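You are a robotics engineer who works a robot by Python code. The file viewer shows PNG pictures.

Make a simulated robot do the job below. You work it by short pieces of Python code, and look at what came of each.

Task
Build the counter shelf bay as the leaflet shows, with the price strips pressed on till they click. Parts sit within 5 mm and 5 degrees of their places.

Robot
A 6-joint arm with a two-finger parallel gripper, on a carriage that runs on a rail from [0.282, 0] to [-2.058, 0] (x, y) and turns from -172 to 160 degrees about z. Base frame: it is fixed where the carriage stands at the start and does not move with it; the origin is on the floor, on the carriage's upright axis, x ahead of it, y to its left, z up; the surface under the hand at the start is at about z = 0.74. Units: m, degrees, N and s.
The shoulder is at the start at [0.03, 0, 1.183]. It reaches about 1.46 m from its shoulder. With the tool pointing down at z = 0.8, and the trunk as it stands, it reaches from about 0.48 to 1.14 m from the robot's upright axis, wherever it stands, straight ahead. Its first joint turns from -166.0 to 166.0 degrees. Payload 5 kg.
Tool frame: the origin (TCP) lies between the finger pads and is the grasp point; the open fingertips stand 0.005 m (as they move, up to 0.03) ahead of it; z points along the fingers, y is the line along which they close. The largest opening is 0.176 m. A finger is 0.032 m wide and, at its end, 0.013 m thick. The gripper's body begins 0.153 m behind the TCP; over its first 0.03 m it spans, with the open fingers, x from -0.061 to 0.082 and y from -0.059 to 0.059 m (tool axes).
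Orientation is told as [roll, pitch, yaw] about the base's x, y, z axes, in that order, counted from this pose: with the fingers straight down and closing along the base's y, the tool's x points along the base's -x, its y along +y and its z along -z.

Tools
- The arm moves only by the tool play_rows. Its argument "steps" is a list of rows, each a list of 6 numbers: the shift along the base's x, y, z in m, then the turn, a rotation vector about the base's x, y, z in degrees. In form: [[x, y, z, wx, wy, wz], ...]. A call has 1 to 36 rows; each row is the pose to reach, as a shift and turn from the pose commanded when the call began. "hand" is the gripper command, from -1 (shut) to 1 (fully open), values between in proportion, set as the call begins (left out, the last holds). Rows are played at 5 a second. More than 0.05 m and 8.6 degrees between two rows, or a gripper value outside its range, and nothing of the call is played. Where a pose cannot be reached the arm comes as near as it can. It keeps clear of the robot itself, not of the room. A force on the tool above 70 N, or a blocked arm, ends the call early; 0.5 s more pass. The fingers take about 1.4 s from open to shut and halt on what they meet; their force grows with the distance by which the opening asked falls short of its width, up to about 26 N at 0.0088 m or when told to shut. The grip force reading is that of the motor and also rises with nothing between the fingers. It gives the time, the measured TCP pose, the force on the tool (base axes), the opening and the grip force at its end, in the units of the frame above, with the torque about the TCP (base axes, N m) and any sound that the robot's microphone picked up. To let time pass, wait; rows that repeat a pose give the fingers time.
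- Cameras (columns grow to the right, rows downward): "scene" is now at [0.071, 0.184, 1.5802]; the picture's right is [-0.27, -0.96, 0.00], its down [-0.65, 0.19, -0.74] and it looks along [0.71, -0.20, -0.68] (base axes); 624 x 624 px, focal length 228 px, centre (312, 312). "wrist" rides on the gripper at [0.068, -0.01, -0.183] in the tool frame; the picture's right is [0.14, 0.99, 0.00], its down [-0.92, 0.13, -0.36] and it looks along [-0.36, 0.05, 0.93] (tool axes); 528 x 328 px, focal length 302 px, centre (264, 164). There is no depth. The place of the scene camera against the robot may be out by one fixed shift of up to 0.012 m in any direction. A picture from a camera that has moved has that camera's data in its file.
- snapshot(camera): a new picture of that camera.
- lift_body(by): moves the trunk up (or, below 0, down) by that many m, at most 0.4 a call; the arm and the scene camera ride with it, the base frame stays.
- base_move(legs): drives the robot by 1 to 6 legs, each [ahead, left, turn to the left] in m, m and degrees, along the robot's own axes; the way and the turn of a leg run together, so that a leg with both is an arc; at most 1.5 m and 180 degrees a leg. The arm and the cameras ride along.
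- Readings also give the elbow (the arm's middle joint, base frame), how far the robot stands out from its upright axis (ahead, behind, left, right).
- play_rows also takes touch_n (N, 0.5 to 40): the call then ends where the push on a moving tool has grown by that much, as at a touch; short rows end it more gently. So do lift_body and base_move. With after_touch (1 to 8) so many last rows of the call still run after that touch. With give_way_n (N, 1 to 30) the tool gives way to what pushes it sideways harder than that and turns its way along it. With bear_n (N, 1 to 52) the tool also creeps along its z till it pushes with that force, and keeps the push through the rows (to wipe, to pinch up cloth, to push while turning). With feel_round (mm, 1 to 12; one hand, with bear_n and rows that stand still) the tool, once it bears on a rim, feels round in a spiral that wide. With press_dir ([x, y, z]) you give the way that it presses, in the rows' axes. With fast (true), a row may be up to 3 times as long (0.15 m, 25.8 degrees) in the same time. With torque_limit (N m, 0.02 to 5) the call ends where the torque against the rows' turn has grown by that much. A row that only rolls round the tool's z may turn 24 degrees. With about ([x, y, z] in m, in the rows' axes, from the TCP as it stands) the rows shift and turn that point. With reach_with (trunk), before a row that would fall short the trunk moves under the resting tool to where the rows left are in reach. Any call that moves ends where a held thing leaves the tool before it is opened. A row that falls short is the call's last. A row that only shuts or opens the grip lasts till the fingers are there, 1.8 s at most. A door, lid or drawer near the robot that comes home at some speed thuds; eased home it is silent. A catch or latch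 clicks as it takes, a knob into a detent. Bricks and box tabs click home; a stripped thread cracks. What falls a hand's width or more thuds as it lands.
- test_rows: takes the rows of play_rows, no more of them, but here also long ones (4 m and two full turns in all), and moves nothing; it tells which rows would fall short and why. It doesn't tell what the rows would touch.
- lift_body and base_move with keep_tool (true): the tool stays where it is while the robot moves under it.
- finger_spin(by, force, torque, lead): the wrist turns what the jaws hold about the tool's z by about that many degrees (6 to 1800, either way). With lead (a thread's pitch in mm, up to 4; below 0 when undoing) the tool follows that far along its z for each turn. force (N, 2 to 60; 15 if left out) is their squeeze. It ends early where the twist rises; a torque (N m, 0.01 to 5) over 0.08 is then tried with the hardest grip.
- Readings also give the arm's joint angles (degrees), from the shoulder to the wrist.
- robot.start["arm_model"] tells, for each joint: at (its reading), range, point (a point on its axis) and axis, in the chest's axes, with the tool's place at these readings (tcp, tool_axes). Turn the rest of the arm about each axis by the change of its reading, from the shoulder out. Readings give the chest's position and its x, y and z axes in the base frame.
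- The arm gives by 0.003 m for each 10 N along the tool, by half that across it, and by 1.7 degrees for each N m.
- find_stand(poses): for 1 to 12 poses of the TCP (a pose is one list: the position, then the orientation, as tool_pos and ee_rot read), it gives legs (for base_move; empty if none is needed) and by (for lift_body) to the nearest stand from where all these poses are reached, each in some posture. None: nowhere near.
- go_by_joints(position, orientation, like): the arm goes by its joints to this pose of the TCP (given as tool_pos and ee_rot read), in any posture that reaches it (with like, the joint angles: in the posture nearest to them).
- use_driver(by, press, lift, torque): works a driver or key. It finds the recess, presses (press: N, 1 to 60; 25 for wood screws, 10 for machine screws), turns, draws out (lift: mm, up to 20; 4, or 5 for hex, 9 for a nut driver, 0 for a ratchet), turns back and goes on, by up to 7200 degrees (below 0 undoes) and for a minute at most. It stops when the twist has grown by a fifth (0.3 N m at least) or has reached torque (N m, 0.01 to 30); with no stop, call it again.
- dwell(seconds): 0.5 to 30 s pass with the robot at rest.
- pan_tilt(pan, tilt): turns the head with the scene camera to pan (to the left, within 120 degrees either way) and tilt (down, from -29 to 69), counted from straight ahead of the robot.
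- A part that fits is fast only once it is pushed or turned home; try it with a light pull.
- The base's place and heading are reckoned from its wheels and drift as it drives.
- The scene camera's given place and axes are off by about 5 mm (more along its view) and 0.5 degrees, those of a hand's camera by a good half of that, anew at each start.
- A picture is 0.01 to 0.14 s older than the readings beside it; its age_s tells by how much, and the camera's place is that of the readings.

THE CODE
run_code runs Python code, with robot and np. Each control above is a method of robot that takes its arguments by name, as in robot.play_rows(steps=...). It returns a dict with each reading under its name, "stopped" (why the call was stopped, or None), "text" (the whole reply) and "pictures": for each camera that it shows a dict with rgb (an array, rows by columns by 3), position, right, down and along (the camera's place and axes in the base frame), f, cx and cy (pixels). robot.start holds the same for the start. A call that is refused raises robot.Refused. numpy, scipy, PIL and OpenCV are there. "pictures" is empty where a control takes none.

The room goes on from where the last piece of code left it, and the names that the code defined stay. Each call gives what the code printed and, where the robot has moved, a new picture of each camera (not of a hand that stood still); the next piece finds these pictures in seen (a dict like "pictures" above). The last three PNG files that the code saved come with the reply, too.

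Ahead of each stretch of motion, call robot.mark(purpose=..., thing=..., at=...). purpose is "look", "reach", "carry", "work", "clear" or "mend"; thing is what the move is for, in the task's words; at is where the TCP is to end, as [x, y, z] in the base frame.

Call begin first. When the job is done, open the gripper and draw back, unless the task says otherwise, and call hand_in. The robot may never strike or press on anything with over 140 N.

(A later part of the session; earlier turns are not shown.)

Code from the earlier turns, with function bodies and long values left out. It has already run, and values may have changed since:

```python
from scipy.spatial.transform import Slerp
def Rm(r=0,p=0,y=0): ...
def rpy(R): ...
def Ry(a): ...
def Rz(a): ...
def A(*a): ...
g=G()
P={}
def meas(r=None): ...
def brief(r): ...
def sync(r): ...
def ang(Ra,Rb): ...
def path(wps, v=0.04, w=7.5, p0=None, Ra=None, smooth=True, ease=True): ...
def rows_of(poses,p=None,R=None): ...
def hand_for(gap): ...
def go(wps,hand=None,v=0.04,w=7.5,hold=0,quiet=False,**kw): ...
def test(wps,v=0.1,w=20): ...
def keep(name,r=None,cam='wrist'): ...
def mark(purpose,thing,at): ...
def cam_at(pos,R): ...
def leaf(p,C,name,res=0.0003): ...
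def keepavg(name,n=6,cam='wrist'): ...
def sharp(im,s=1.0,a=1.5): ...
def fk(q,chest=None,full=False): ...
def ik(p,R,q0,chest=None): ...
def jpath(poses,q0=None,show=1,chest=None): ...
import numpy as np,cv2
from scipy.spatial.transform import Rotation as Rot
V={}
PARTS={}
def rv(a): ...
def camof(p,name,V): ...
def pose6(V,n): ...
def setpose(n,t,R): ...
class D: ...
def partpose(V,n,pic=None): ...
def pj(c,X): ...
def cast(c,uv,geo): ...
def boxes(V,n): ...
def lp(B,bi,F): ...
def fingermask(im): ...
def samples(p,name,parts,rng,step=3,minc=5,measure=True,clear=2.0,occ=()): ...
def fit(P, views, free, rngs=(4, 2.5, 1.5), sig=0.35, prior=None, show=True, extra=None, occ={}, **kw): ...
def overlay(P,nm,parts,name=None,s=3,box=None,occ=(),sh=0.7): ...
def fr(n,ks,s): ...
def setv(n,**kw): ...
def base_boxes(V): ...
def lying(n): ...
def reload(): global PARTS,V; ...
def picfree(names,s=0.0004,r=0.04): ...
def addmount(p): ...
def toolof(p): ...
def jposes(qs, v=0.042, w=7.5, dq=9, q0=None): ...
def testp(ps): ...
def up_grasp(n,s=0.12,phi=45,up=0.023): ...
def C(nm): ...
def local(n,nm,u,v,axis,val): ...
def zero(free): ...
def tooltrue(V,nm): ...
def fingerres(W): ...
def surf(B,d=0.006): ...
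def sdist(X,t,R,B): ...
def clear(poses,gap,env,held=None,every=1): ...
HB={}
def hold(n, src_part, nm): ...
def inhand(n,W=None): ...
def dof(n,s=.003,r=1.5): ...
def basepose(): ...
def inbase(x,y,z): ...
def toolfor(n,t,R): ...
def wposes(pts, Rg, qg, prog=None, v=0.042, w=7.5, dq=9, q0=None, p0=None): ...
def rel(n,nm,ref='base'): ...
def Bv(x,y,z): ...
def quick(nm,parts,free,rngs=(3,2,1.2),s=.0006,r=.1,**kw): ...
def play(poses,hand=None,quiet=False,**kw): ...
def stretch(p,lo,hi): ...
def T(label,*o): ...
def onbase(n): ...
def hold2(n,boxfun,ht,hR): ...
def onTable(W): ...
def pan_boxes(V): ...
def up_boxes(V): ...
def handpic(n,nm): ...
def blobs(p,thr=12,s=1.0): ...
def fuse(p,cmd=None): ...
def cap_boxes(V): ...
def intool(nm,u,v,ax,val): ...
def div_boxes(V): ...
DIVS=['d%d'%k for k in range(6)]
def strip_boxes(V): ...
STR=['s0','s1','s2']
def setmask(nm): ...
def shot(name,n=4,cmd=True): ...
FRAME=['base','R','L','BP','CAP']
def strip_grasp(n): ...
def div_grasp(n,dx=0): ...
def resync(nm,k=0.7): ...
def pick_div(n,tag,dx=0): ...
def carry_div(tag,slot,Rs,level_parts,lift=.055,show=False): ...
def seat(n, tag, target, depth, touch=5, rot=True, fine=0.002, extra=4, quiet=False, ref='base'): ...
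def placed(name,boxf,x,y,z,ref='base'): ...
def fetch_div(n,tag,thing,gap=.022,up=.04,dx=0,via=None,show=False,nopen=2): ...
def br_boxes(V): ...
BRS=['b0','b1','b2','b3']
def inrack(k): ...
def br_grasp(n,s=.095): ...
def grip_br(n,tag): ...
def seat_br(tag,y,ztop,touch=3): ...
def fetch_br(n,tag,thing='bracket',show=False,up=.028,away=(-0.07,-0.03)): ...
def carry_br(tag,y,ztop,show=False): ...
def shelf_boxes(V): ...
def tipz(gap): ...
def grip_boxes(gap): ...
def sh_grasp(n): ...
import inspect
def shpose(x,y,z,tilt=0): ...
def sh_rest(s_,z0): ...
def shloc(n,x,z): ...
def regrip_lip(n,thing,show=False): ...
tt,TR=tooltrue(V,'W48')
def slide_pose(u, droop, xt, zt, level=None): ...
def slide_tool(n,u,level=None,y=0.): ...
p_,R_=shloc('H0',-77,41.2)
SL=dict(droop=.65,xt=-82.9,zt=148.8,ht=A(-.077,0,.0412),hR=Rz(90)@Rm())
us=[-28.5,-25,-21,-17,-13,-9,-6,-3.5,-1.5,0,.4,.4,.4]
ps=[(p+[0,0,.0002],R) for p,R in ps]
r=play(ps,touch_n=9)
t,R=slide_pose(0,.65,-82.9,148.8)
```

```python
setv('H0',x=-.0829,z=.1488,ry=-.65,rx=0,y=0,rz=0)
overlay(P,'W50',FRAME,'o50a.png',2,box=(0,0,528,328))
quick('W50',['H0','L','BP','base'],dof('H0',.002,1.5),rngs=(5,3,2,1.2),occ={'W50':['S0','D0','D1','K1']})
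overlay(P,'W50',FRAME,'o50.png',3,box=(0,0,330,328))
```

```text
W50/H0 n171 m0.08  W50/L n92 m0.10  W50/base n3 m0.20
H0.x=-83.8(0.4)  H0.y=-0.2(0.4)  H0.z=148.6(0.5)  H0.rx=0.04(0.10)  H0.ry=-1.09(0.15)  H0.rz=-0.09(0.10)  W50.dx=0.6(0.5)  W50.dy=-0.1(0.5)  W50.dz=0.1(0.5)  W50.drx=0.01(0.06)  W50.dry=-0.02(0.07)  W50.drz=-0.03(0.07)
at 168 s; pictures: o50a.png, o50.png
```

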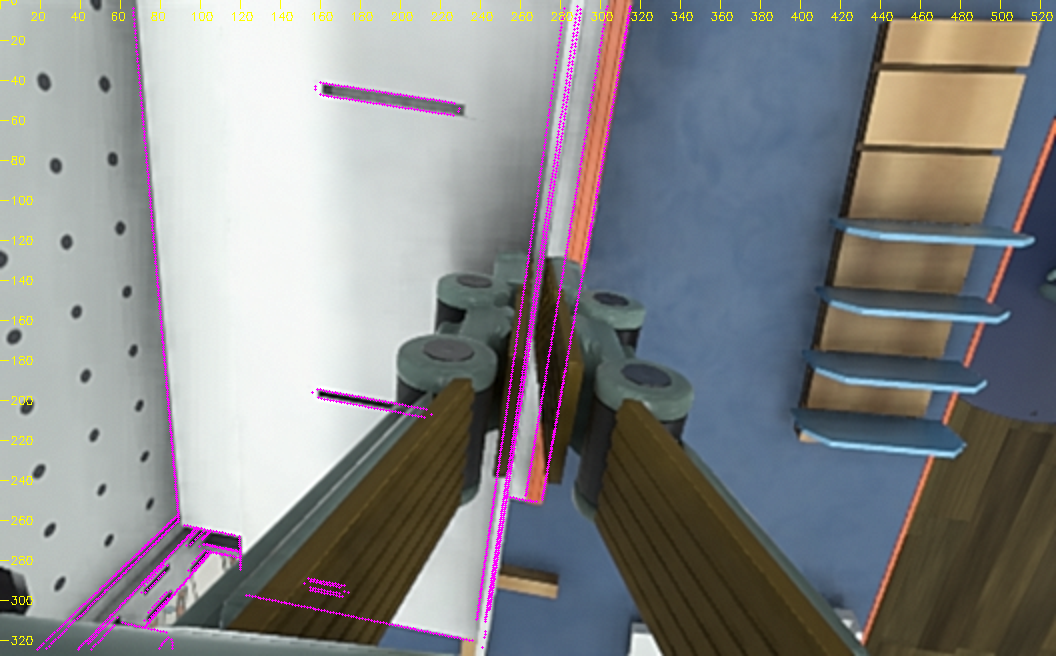

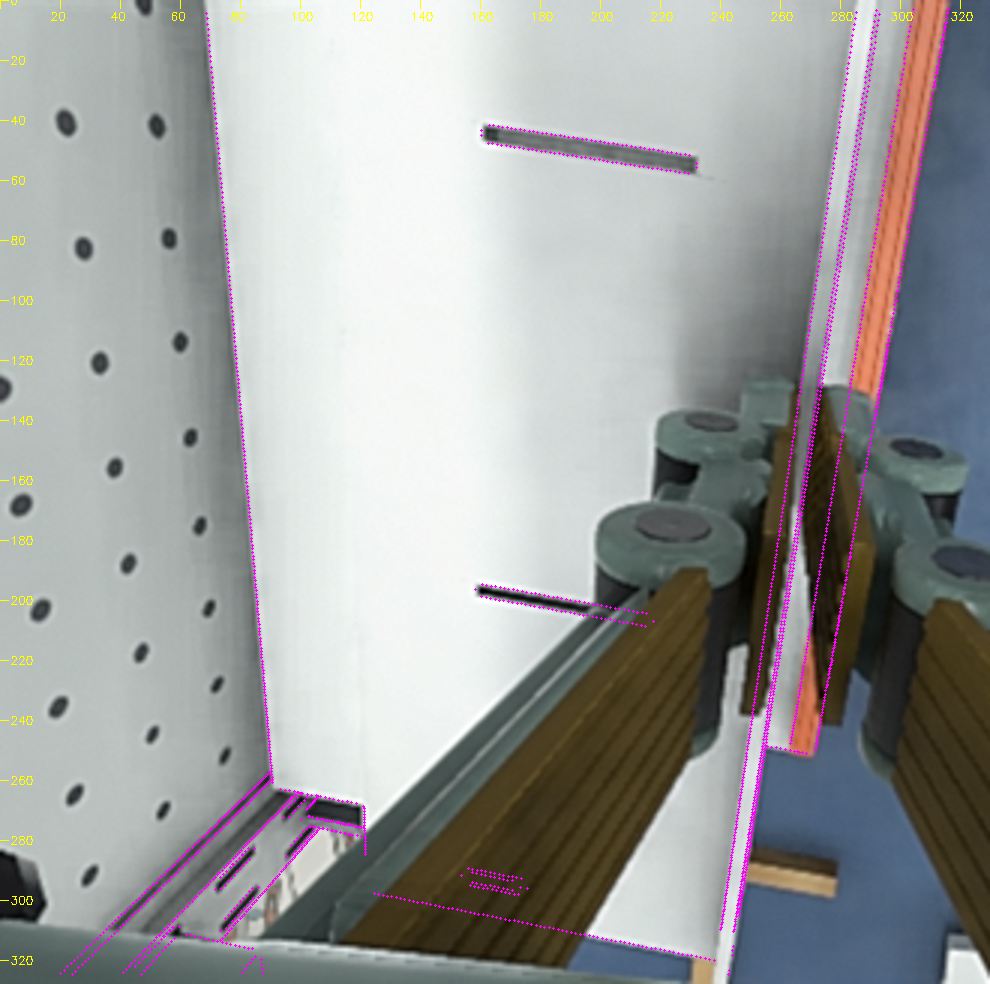

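```python
print(STR,DIVS,BRS)
print({k:round(v,4) for k,v in V.items() if k[:3] in('s1.','s2.','S0.','ST.')})
print([k for k in PARTS])
resync('W50',.5)
pg,Rg=strip_grasp('s1');print(pg,rpy(Rg))
psa=path([(g.p+g.R@A(0,0,-.004),g.R,.002),(g.p+g.R@A(0,0,-.03),g.R,.015)])
q0=psa[-1][0]
pre=pg+[0,0,.05]
psb=path([(q0+[0,-.05,.02],Rg),(A(.89,-.33,.96),Rg),(pre+[-.03,0,.04],Rg),(pre,Rg,.025)],v=.045,p0=psa[-1][0],Ra=psa[-1][1])
ENV=FRAME+['s1','s2','drack','d2','d3','d4','d5','rackb']
clear(psa,.03,ENV);clear(psb,.03,ENV);testp(psa+psb)
```

```text
['s0', 's1', 's2'] ['d0', 'd1', 'd2', 'd3', 'd4', 'd5'] ['b0', 'b1', 'b2', 'b3']
{'ST.t': 0.0055, 'ST.f': 0.003, 'ST.w': 0.1798, 'ST.h': 0.03, 'ST.tt': 0.003, 'ST.b': 0.003, 'ST.hb': 0.009, 'ST.p': 0.1202, 'ST.lw': 0.031, 'ST.l0': 0.005, 'ST.l1': 0.0254, 'ST.lp': 0.0003, 's1.x': 1.0423, 's1.y': -0.4628, 's1.z': 0.7791, 's1.rz': 0.4291, 's2.x': 1.0878, 's2.y': -0.4622, 's2.z': 0.7791, 's2.rz': 0.5139, 's1.ry': -1.5095, 's2.ry': -1.3946, 'S0.x': -0.173, 'S0.y': 0.0, 'S0.z': 0.043}
['base', 'uA', 'uB', 'table', 'leaflet', 'hA', 'rack', 'R', 'hB', 'misc', 'hA5', 'pan', 'hold', 'L', 'hP', 'hPs', 'cap', 'BP', 'd0', 'd1', 'd2', 'd3', 'd4', 'd5', 'drack', 'hC', 'hCs', 'CAP', 's0', 's1', 's2', 'hS', 'S0', 'hD', 'D0', 'D1', 'b0', 'b1', 'b2', 'b3', 'rackb', 'hK', 'K0', 'shA', 'K1', 'shB', 'hH', 'H0']
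[ 1.0423 -0.4628  0.7966] [ 0.      0.     90.4291]
0 g:4 H0 | 1 g:6 H0 | 2 g:13 H0 | 3 g:20 H0 | 4 g:25 H0
0 g:32 H0 | 1 g:41 H0 | 2 g:37 H0 | 3 g:33 H0 | 4 g:29 H0 | 5 g:44 H0 | 6 g:63 CAP | 7 g:55 CAP | 8 g:75 CAP | 9 g:103 CAP | 10 g:83 s1 | 11 g:65 s1 | 12 g:46 s1 | 13 g:39 s1
19 every row is in reach
at 168 s; pictures: scene, wrist
```

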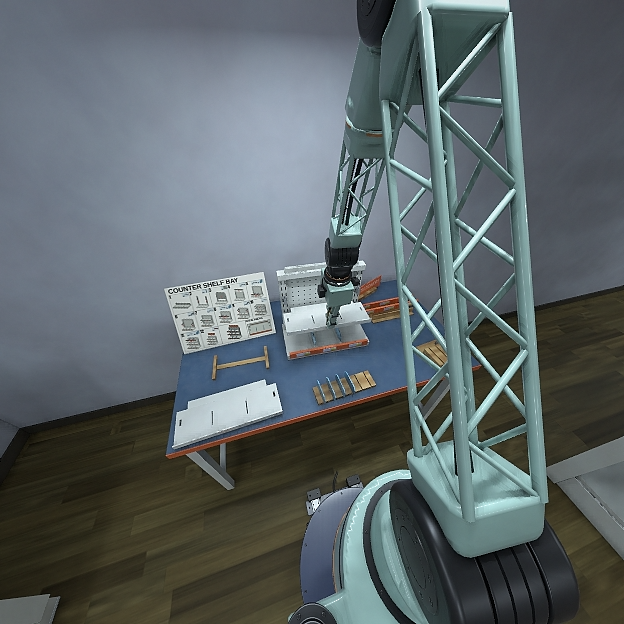

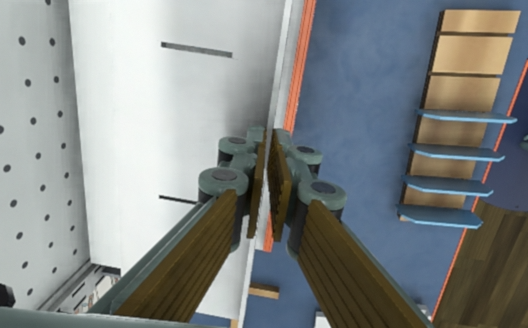

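```python
q0=g.p+g.R@A(0,0,-.03)
psa=path([(g.p+g.R@A(0,0,-.002),g.R,.001),(q0,g.R,.015),(q0+[0,-.11,.015],Rg,.04)])
psb=path([(A(.89,-.33,.96),Rg),(pre+[-.03,0,.04],Rg),(pre,Rg,.025)],v=.045,p0=psa[-1][0],Ra=psa[-1][1])
clear(psa,.03,ENV);clear(psb,.03,ENV)
mark('clear','lower shelf',psa[-1][0])
r=play(psa,hand_for(.03))
shot('W51')
quick('W51',['H0','R','BP','base'],dof('H0',.001,.7),occ={'W51':['S0','D0','D1','K0','K1']})
overlay(P,'W51',FRAME,'o51.png',2,box=(0,0,528,328))
```

```text
0 g:3 H0 | 1 g:4 H0 | 2 g:11 H0 | 3 g:19 H0 | 4 g:27 H0 | 5 g:31 H0 | 6 g:36 H0 | 7 g:38 H0
0 g:35 H0 | 1 g:30 H0 | 2 g:37 H0 | 3 g:68 CAP | 4 g:54 CAP | 5 g:71 CAP | 6 g:100 CAP | 7 g:85 s1 | 8 g:66 s1 | 9 g:46 s1 | 10 g:39 s1
time 170.2 | tool_pos [0.8693, -0.1766, 0.973] | ee_rot [0.0, -0.6, 90.2] | force [0.6, -0.3, -0.4] | torque [0.08, -0.07, 0.02] | f_gap 0.0297 | f_force 0.0 | joint angles [15.6, 33.8, 0.0, 117.6, 1.1, 28.8, -107.0]
   >> joints allow a turn about the tool's z of: [270.0, -60.0]
W51 measured minus commanded: mm [-0.3 -0.4 -0.2] deg [ 0.54  0.03 -0.16]
W51/H0 n219 m0.08  W51/R n177 m0.14  W51/BP n3 m1.59  W51/base n60 m0.06
H0.x=-83.4(0.2)  H0.y=-0.1(0.1)  H0.z=149.4(0.4)  H0.rx=-0.08(0.07)  H0.ry=-0.72(0.20)  H0.rz=0.03(0.04)  W51.dx=1.0(0.4)  W51.dy=-1.7(0.1)  W51.dz=0.2(0.3)  W51.drx=0.09(0.02)  W51.dry=0.04(0.06)  W51.drz=0.05(0.04)
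at 170 s; pictures: scene, wrist, o51.png
```

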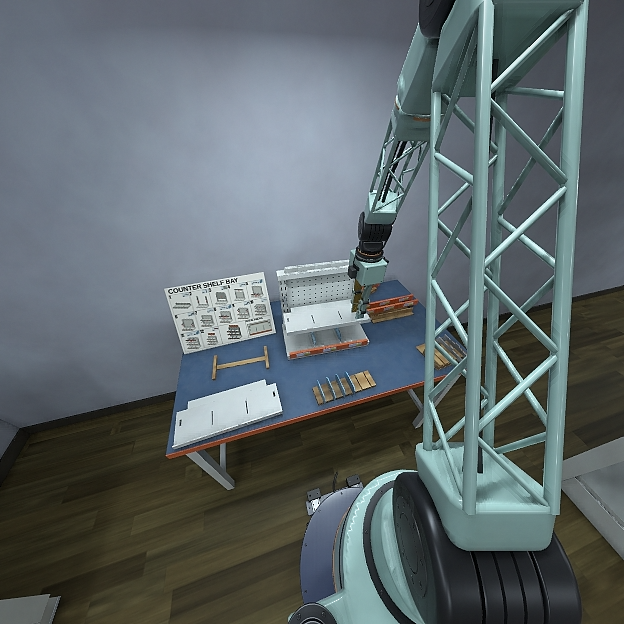

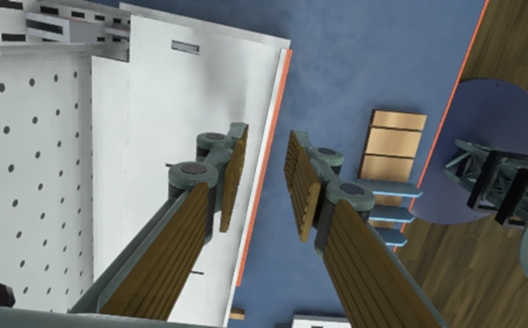

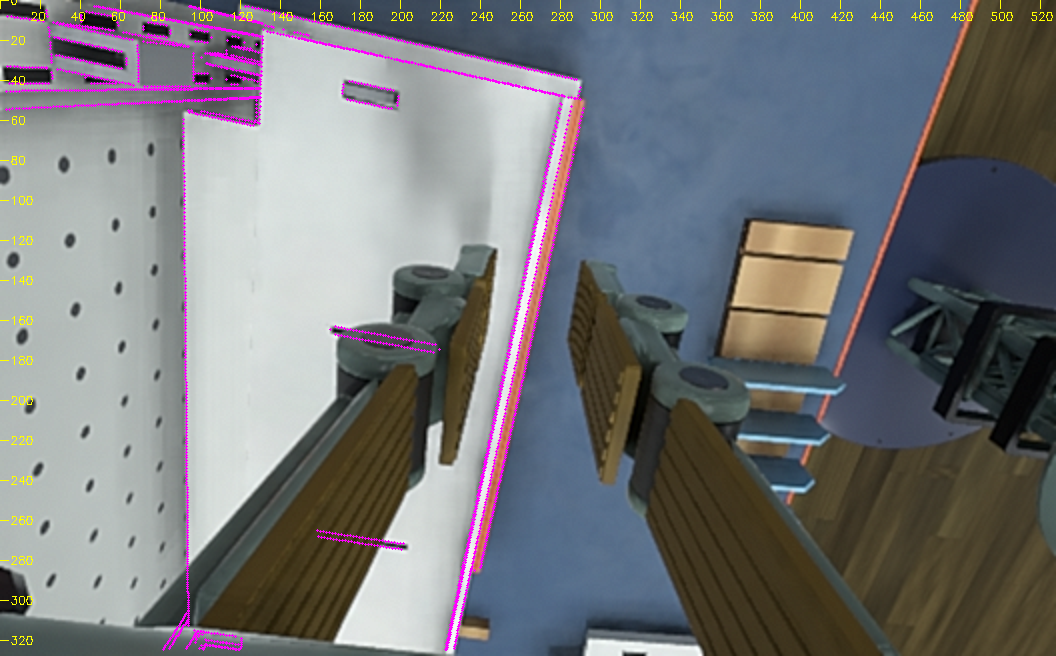

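```python
mark('reach','price strip',pg)
r=play(psb)
shot('W52')
quick('W52',['s1','s2'],{**fr('s1','x y z',.0007),**fr('s1','rz',.2),**fr('s2','x y z',.0007),**fr('s2','rz',.2)},s=.0005,r=.08)
overlay(P,'W52',['s1','s2']+FRAME,'o52.png',2,box=(0,0,528,328))
```

```text
time 172.9 | tool_pos [1.041, -0.4647, 0.8464] | ee_rot [0.3, -0.1, 90.3] | force [-0.5, -0.1, -0.3] | torque [-0.04, -0.03, 0.02] | f_gap 0.0297 | f_force 0.1 | joint angles [29.7, 58.4, 0.0, 77.5, -0.1, 44.5, -120.0]
   >> joints allow a turn about the tool's z of: [290.0, -50.0]
W52 measured minus commanded: mm [-0.5 -0.3 -0.2] deg [ 0.11  0.23 -0.12]
W52/s1 n113 m0.10  W52/s2 n114 m0.17
s1.x=1042.7(0.4)  s1.y=-462.2(0.6)  s1.z=779.6(0.6)  s1.rz=0.54(0.07)  s2.x=1087.4(0.4)  s2.y=-461.6(0.6)  s2.z=779.5(0.6)  s2.rz=0.44(0.07)  W52.dx=0.1(0.4)  W52.dy=-0.6(0.5)  W52.dz=-0.5(0.5)  W52.drx=-0.13(0.07)  W52.dry=-0.01(0.07)  W52.drz=-0.01(0.07)
at 173 s; pictures: scene, wrist, o52.png
```

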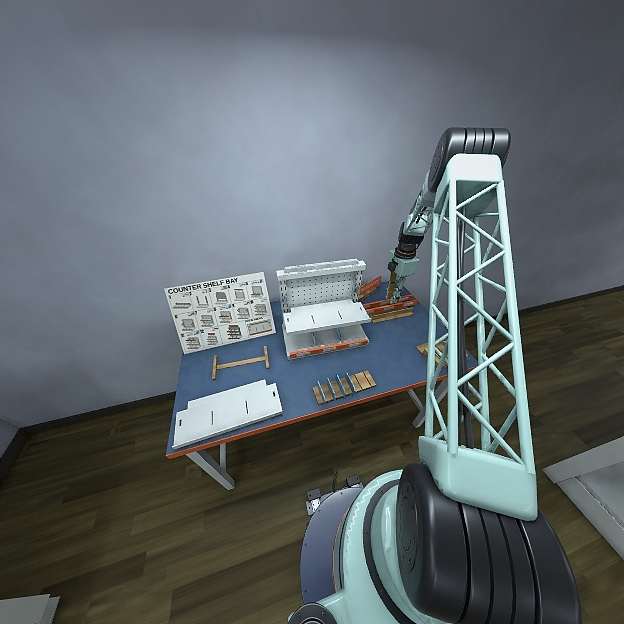

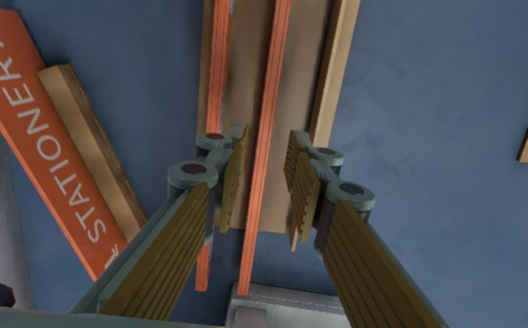

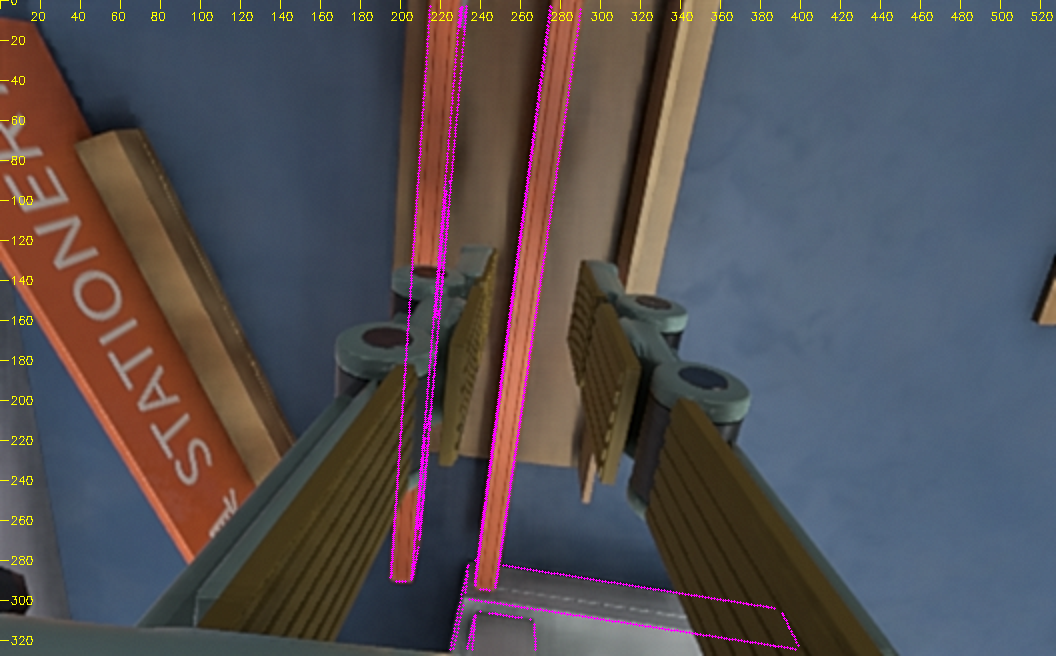

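```python
print('earlier in-hand',inhand('hS'),HB['hS'][0])
pg,Rg=strip_grasp('s1'); pg[2]=.7966
ps=path([(pg+[0,0,.015],Rg,.02),(pg,Rg,.01)])
clear(ps,.03,['s1','s2'])
r=play(ps,quiet=True)
if not r['stopped']: r=go([(None,None)],hand=-1)
shot('W53')
```

```text
earlier in-hand (array([0.    , 0.    , 0.0175]), array([[-0.0003, -1.    ,  0.    ],
       [-1.    ,  0.0003, -0.    ],
       [ 0.    , -0.    , -1.    ]])) [0.     0.     0.0175]
0 g:29 s1 | 1 g:15 s1 | 2 g:9 s1 | 3 g:9 s1 | 4 g:9 s1
time 175.0 | tool_pos [1.0424, -0.4639, 0.7977] | ee_rot [0.1, 0.0, 90.3] | force [-0.4, 0.5, 0.0] | torque [0.03, -0.05, -0.02] | f_gap 0.011 | f_force 25.3 | joint angles [29.7, 61.3, 0.0, 77.5, 0.0, 41.2, -120.0]
   >> mean force: [0.27, -0.05, -0.19]
   >> joints allow a turn about the tool's z of: [290.0, -50.0]
W53 measured minus commanded: mm [-0.4 -0.4  0.1] deg [ 0.02  0.09 -0.24]
at 175 s; pictures: scene, wrist
```

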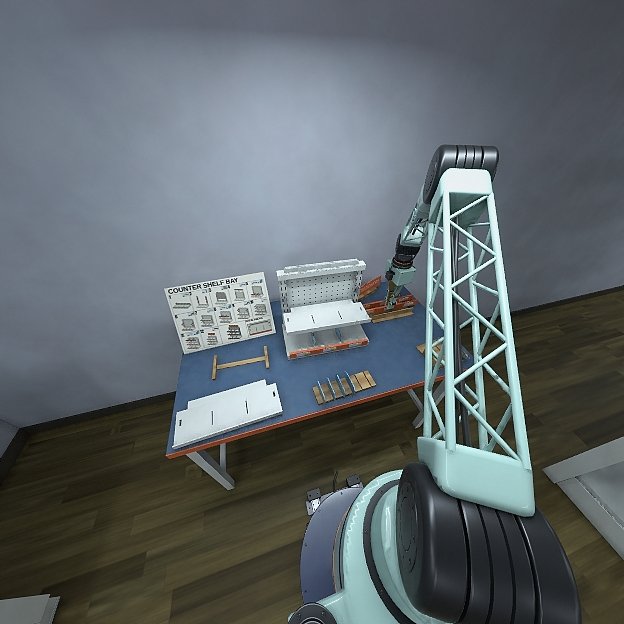

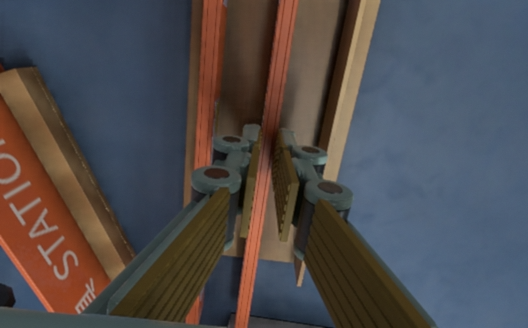

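```python
hold2('hS',strip_boxes,A(0,0,.0175),(Rz(90)@Rm()).T)
def strip_tool(n,x,z):
    t,R=partpose(V,n); return toolfor('hS',t+R@A(x*1e-3,0,z*1e-3),R)
ph,Rh=strip_tool('H0',-77.5,23+32)
ps=path([(g.p+[0,0,.042],g.R,.015),(A(.90,-.46,.955),None,.045),(A(.862,-.36,.985),Rh,.045),(ph+[-.004,-.03,.008],Rh,.045),(ph,Rh,.02)])
clear(ps,.011,FRAME+['s2','drack','rackb'],held=('hS',inhand('hS')))
testp(ps)
```

```text
0 g:20 s2 h:18 base | 1 g:23 s2 h:18 base | 2 g:33 s2 h:25 base | 3 g:67 s2 h:26 R | 4 g:112 s2 h:36 H0 | 5 g:141 CAP h:31 H0 | 6 g:146 CAP h:33 H0 | 7 g:136 CAP h:19 H0 | 8 g:116 CAP h:19 H0 | 9 g:106 H0 h:28 H0 | 10 g:67 H0 h:26 H0 | 11 g:42 H0 h:23 H0 | 12 g:39 H0 h:20 H0 | 13 g:36 H0 h:18 H0 | 14 g:34 H0 h:15 H0 | 15 g:31 H0 h:13 H0 | 16 g:26 H0 h:7 H0 | 17 g:24 H0 h:5 H0
18 every row is in reach
at 175 s; pictures: scene, wrist
```

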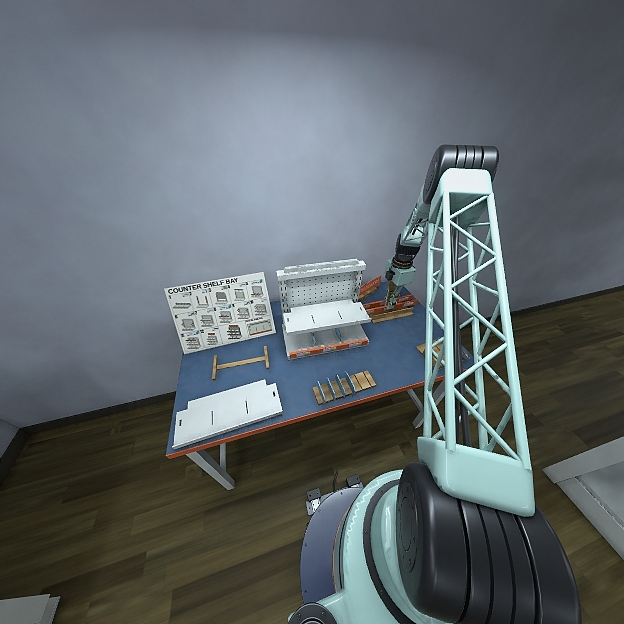

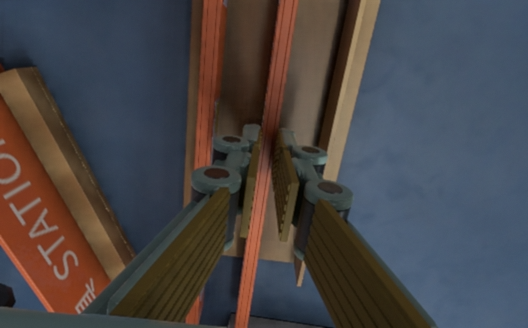

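```python
mark('carry','price strip',strip_tool('H0',-77,23)[0])
r=play(ps)
shot('W54')
quick('W54',['hS'],{**fr('hS','x',.0005),**fr('hS','rz',.3)},s=.00005,r=.01)
quick('W54',['H0','L','BP'],{},s=.001,r=.15,occ={'W54':['S0','D0','D1','K0','K1','hS']})
rel('hS','W54','H0')
overlay(P,'W54',FRAME+['hS'],'o54.png',3,box=(0,0,330,328))
```

```text
time 179.0 | tool_pos [0.8766, -0.0659, 0.962] | ee_rot [-0.4, 0.1, 86.9] | force [-0.4, 0.4, 0.2] | torque [-0.05, -0.01, -0.02] | f_gap 0.0108 | f_force 25.7 | joint angles [5.7, 33.8, 0.0, 120.1, -0.5, 25.7, -92.2]
   >> joints allow a turn about the tool's z of: [260.0, -80.0]
W54 measured minus commanded: mm [-0.2 -0.2  0.1] deg [-0.06  0.36  0.26]
W54/hS n105 m0.10
hS.x=-0.0(0.0)  hS.rz=0.11(0.02)  W54.dx=0.0(0.1)  W54.dy=0.0(0.1)  W54.dz=0.0(0.1)  W54.drx=-0.00(0.01)  W54.dry=-0.00(0.01)  W54.drz=0.00(0.01)
W54/H0 n172 m0.09  W54/L n96 m0.12
W54.dx=1.5(0.3)  W54.dy=-0.0(0.3)  W54.dz=0.1(0.3)  W54.drx=-0.05(0.07)  W54.dry=0.09(0.06)  W54.drz=0.03(0.04)
hS in H0 mm [-76.6  -0.4  55.1] deg [-0.14  0.44  0.4 ]
at 179 s; pictures: scene, wrist, o54.png
```

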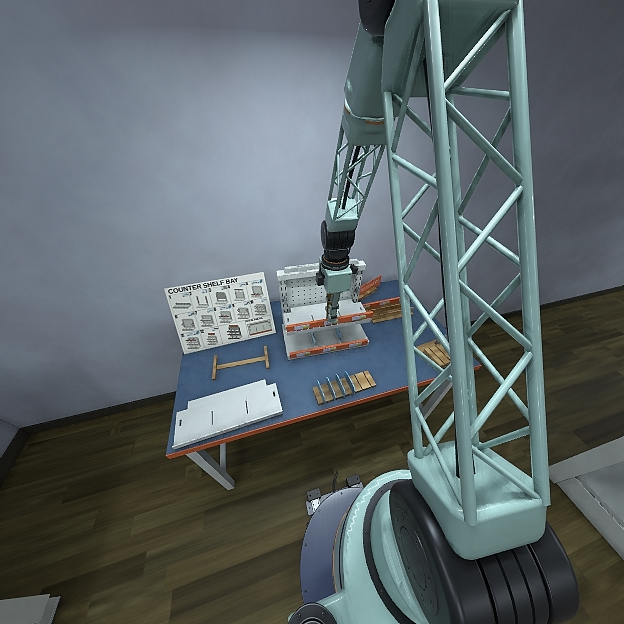

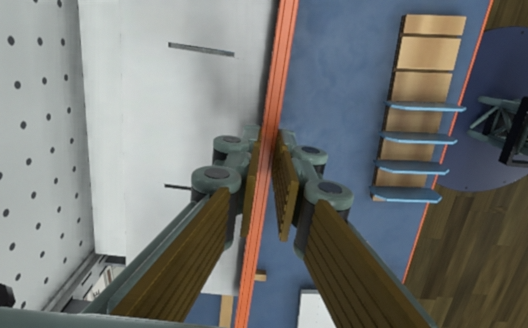

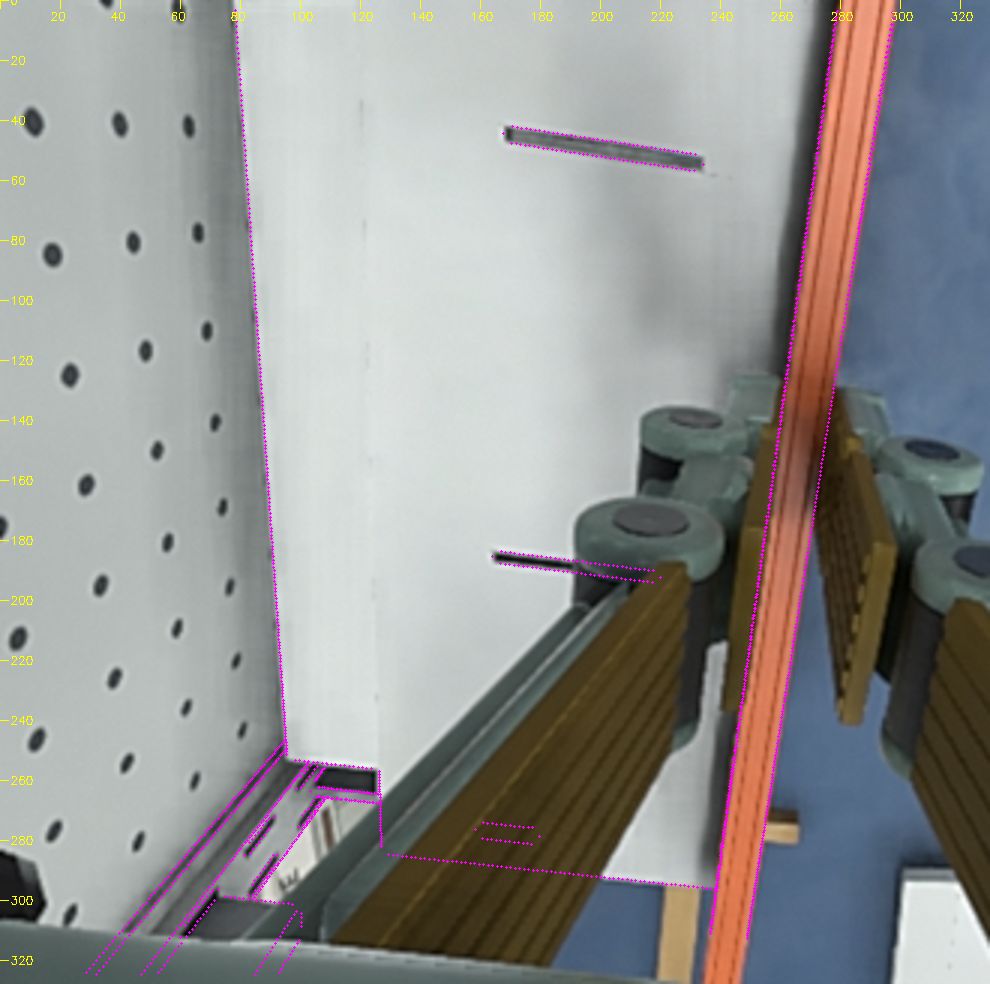

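```python
def strip_press(tag,ref,touch=6):
    a,b=rel('hS',tag,ref);t,R=partpose(V,'hS',tag);Rr=partpose(V,ref,tag)[1];tt,TR=tooltrue(V,tag)
    dR=Rr@rv(-b)@Rr.T; R1=dR@g.R; base=g.p+(dR@(tt-t)-(tt-t))
    at=lambda x,z: base+Rr@(A(x*1e-3,0,z*1e-3)-a)
    SP.update(at=at,R=R1)
    mark('work','price strip',at(-77,23))
    r=go([(at(-78.5,50),R1,.004),(at(-78.5,42),R1,.004),(at(-76.6,35),R1,.003),(at(-76.6,30),R1,.002),(at(-76.8,19.5),R1,.002)],touch_n=touch)
    print(r['text'][-400:] if 'snap' in r['text'] or 'click' in r['text'] else 'no sound'); print('z',np.round((Rr.T@(meas()[0]-at(-77,23)))*1e3,1));return r
SP={}
r=strip_press('W54','H0')
```

```text
hS in H0 mm [-76.6  -0.4  55.1] deg [-0.14  0.44  0.4 ]
time 182.7 | tool_pos [0.8744, -0.0655, 0.9288] | ee_rot [-1.0, 0.0, 86.3] | force [1.3, -1.1, 0.2] | torque [-0.18, 0.03, 0.05] | f_gap 0.011 | f_force 25.8 | joint angles [5.8, 36.4, 0.0, 121.2, 0.2, 21.4, -92.3]
   >> joints allow a turn about the tool's z of: [260.0, -80.0]
   >> heard: snap
   >> stopped in row 15: the force on the tool changed by as much as was asked; the commanded pose now lies on the row's line, as far along as the tool got
.15, 0.2]
robot x, y, heading: [0.1954, -0.0005, -0.2]
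stands out: [0.734, 2.488, 0.352, 0.247]
chest position: [0.2008, -0.0005, 1.1838]
chest axes: [[1.0, -0.0009, 0.0], [0.0009, 1.0, 0.0], [0.0, 0.0, 1.0]]
head pan, tilt: [-15.9, 42.5]
heard: snap
stopped in row 15: the force on the tool changed by as much as was asked; the commanded pose now lies on the row's line, as far along as the tool got
z [-1.2 -1.1 -0.1]
at 183 s; pictures: scene, wrist
```

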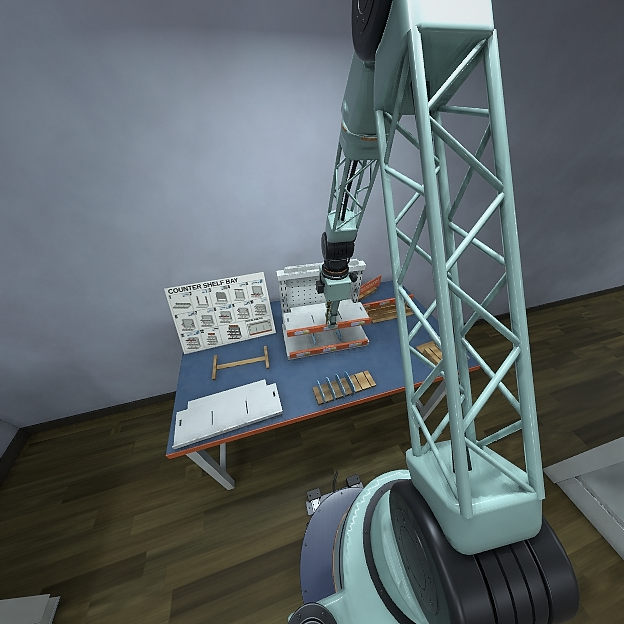

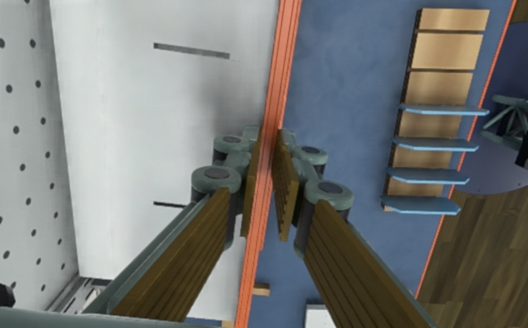

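```python
shot('W55',cmd=False)
p_seat=g.p.copy()
r=go([(g.p+[0,0,.0018],None,.001)],hold=3)
shot('W56')
for tg in('W55','W56'):
    quick(tg,['H0','L','BP'],dof('H0',.001,.7),s=.0008,occ={tg:['S0','D0','D1','K0','K1','hS']})
    rel('hS',tg,'H0')
```

```text
W55 measured minus commanded: mm [-1.8 -0.6 -0.6] deg [ 0.01  0.18 -0.01]
time 183.8 | tool_pos [0.8758, -0.0654, 0.9284] | ee_rot [-0.9, -0.1, 86.2] | force [0.9, 0.3, -2.2] | torque [0.01, 0.07, 0.25] | f_gap 0.011 | f_force 26.2 | joint angles [5.7, 36.4, 0.0, 121.0, 0.2, 21.7, -92.2]
   >> mean force: [0.61, -0.29, -2.33]
   >> joints allow a turn about the tool's z of: [260.0, -80.0]
W56 measured minus commanded: mm [-0.2 -0.  -0.6] deg [ 0.04  0.3  -0.07]
W55/H0 n175 m0.08  W55/L n64 m0.11
H0.x=-84.1(0.4)  H0.y=-0.1(0.4)  H0.z=149.4(0.5)  H0.rx=-0.06(0.12)  H0.ry=-1.19(0.20)  H0.rz=-0.25(0.10)  W55.dx=1.6(0.5)  W55.dy=-0.0(0.5)  W55.dz=0.2(0.5)  W55.drx=0.02(0.08)  W55.dry=-0.07(0.09)  W55.drz=-0.07(0.08)
hS in H0 mm [-76.6  -0.5  23. ] deg [ 0.14  0.15 -0.1 ]
W56/H0 n173 m0.07  W56/L n65 m0.13
H0.x=-83.9(0.4)  H0.y=0.3(0.4)  H0.z=150.0(0.5)  H0.rx=-0.09(0.12)  H0.ry=-1.00(0.19)  H0.rz=-0.27(0.10)  W56.dx=0.6(0.5)  W56.dy=-0.1(0.5)  W56.dz=-0.5(0.5)  W56.drx=-0.02(0.08)  W56.dry=-0.01(0.09)  W56.drz=-0.04(0.08)
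hS in H0 mm [-76.6  -0.5  23.2] deg [ 0.15  0.13 -0.1 ]
at 184 s; pictures: scene, wrist
```

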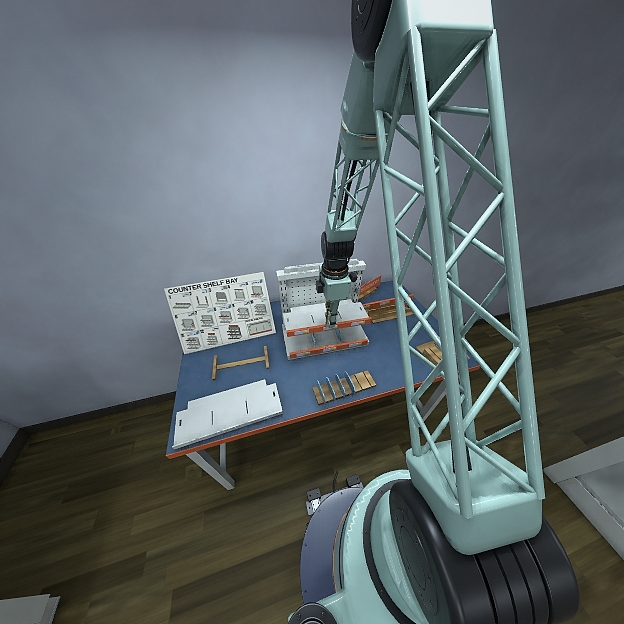

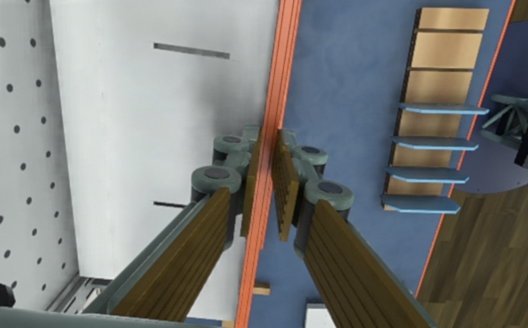

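```python
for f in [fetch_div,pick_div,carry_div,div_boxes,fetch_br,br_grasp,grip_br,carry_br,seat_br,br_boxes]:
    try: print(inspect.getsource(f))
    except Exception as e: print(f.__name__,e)
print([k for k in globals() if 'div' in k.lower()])
for n in('d2','d3','d4','d5','b2','b3'): t,R=partpose(V,n);print(n,np.round(t,4),np.round(np.degrees(Rot.from_matrix(R).as_rotvec()),1))
print({k:round(v,4) for k,v in V.items() if k[:3] in('DV.','D0.','D1.')})
```

```text
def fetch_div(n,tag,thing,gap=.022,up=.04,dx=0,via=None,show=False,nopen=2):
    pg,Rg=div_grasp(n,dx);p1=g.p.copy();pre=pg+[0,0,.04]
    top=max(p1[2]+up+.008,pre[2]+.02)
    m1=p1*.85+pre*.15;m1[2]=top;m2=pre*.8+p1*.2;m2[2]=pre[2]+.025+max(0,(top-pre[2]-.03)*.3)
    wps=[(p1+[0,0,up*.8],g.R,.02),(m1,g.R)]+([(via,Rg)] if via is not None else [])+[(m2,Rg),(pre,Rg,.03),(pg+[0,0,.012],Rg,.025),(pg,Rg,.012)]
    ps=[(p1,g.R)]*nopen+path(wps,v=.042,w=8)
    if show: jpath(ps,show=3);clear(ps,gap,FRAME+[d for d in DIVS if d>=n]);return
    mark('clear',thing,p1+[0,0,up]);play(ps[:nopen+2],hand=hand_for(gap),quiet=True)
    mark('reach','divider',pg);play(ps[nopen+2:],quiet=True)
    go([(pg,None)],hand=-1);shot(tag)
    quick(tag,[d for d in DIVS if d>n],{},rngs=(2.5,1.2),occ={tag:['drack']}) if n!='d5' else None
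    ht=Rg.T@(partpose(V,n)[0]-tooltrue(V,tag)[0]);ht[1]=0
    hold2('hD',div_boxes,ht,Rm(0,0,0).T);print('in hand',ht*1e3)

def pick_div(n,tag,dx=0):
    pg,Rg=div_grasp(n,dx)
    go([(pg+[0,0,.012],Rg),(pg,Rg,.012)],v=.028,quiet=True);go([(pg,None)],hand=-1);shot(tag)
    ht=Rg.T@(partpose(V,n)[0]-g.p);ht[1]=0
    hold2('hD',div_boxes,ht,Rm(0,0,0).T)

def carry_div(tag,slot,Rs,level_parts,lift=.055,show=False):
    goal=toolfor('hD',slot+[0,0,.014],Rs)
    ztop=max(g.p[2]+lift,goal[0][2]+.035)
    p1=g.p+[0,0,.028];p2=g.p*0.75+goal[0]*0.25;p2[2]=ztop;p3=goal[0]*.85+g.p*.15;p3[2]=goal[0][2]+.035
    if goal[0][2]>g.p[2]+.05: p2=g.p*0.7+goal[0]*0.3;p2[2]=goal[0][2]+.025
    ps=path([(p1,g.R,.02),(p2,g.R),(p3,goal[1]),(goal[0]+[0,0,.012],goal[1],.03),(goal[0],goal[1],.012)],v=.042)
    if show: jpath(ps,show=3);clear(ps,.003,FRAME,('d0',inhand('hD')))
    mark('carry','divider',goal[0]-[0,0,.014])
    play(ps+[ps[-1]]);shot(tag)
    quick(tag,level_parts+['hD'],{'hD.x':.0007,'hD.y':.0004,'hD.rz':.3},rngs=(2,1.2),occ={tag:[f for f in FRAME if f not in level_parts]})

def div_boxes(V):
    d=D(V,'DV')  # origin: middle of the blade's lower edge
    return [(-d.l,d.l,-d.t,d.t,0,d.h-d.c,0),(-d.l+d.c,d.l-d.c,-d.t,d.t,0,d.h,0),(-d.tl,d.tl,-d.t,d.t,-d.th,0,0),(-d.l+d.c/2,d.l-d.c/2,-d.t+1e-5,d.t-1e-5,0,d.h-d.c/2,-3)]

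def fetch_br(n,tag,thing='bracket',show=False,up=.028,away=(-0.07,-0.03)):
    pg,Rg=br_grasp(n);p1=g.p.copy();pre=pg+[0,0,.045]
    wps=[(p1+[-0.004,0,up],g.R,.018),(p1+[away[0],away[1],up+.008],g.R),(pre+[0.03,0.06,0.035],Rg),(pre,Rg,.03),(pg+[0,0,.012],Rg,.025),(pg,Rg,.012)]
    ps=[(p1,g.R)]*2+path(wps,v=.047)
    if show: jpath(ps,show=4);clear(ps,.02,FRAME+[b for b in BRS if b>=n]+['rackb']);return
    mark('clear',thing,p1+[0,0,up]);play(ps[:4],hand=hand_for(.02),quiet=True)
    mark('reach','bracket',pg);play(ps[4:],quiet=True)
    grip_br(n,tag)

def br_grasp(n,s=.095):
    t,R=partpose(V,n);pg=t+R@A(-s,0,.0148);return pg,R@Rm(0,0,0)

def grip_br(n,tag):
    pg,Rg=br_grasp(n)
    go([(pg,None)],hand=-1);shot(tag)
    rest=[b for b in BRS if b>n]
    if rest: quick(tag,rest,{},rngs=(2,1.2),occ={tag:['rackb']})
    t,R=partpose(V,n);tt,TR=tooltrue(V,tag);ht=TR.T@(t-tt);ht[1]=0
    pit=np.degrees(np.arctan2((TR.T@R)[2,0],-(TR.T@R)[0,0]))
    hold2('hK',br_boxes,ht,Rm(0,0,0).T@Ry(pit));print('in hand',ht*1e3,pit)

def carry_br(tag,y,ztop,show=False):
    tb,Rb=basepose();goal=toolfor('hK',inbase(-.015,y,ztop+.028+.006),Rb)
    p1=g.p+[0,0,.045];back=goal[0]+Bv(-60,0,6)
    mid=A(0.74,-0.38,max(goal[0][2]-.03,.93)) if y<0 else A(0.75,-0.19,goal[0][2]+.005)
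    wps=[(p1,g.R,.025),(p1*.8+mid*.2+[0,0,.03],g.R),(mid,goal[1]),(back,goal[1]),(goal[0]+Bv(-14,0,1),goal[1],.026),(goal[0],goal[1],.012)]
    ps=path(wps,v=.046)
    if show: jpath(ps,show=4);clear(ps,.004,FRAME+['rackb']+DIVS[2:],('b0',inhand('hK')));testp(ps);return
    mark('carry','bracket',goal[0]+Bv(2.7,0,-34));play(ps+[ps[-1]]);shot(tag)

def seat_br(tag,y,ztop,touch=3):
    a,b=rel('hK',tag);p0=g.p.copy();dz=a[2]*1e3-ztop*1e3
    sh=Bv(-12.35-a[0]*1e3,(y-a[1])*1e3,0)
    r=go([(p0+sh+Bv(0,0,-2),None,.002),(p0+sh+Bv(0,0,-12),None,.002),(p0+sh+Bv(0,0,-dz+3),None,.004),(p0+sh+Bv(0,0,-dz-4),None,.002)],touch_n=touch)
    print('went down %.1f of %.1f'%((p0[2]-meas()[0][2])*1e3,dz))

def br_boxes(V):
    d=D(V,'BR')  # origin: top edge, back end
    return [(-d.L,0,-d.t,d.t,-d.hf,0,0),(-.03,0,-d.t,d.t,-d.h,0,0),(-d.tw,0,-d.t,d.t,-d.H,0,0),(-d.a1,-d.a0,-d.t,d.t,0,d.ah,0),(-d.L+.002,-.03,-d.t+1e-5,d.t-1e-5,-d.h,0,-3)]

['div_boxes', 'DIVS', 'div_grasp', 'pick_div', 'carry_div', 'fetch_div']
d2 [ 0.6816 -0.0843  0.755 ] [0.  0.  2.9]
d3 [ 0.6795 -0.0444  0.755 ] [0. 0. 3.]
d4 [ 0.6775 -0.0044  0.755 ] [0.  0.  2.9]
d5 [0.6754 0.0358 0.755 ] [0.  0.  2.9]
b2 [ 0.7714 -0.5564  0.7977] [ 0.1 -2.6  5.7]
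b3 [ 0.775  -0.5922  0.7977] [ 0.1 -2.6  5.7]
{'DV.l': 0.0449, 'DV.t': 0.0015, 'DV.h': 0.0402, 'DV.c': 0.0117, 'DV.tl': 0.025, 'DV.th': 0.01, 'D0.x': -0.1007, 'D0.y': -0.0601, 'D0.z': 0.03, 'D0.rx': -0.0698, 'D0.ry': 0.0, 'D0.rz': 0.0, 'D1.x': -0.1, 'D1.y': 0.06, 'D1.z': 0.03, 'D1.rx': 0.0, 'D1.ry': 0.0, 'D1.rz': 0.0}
at 184 s; pictures: none, as the robot has not moved
```

```python
setv('H0',x=-.0839,y=0.,z=.1494,rx=-.08,ry=-.75,rz=-.2)
placed('S1',strip_boxes,-.077,-.0005,.023,ref='H0')
def strip_to_div(n,tag,dx=0,show=False):
    pg,Rg=div_grasp(n,dx);pre=pg+[0,0,.04];p1=g.p+[0,0,-.0008];R1=g.R
    Rmid=lambda f: Slerp([0,1],Rot.from_matrix([R1,Rg]))(f).as_matrix()
    pa=[(p1,R1)]*2+path([(p1+[-.002,0,.026],R1,.016)],p0=p1,Ra=R1,ease=False)
    m=pre*.75+p1*.25;m[2]=pre[2]+.02+(p1[2]-pre[2])*.4
    pb=path([(p1+[-.05,0,.034],Rmid(.2)),(m,Rmid(.8)),(pre,Rg,.03),(pg+[0,0,.012],Rg,.025),(pg,Rg,.012)],v=.04,w=8,p0=pa[-1][0],Ra=R1)
    if show: jpath(pa+pb,show=3);clear(pa+pb,.024,FRAME+[d for d in DIVS if d>=n]+['shB']*('H1' not in FRAME));testp(pa+pb);return
    mark('clear','price strip',pa[-1][0]);r=play(pa,hand_for(.024),quiet=True)
    if r['stopped']: return brief(r)
    mark('reach','divider',pg);r=play(pb,quiet=True)
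    if r['stopped']: return brief(r)
    go([(pg,None)],hand=-1);shot(tag)
    if n!='d5': quick(tag,[d for d in DIVS if d>n],{},rngs=(2.5,1.2),occ={tag:['drack']})
    ht=Rg.T@(partpose(V,n)[0]-tooltrue(V,tag)[0]);ht[1]=0
    hold2('hD',div_boxes,ht,Rm(0,0,0).T);print('in hand',ht*1e3)
strip_to_div('d2','W57',show=True)
```

```text
0 [ 0.876 -0.064  0.93 ] [-1. -0. 86.] [  6.  36. 121.   0.  21. -92.] d1  
3 [ 0.874 -0.064  0.956] [-1. -0. 86.] [  6.  34. 121.   0.  24. -92.] d1  
6 [ 0.819 -0.066  0.959] [-1. -0. 66.] [  6.  31. 128.  -0.  20. -72.] d8  
9 [ 0.773 -0.073  0.926] [-1. -0. 42.] [  7.  33. 134.  -1.  13. -49.] d8  
12 [ 0.727 -0.08   0.891] [-0. -0. 18.] [  9.  35. 139.  -1.   5. -26.] d7  
15 [ 0.682 -0.084  0.822] [0. 0. 3.] [ 11.  43. 145.  -0.  -8. -13.] d4  
17 [ 0.682 -0.084  0.798] [0. 0. 3.] [ 11.  46. 144.  -0. -10. -13.] d1  
0 g:2 H0 | 1 g:2 H0 | 2 g:6 S1 | 3 g:15 S1 | 4 g:17 S1 | 5 g:21 S1 | 6 g:28 S1 | 7 g:37 S1 | 8 g:51 S1 | 9 g:61 S1 | 10 g:74 S1 | 11 g:80 d2 | 12 g:66 d2 | 13 g:44 d2 | 14 g:23 d2 | 15 g:10 d2 | 16 g:10 d2 | 17 g:10 d2
18 every row is in reach
at 184 s; pictures: scene, wrist
```

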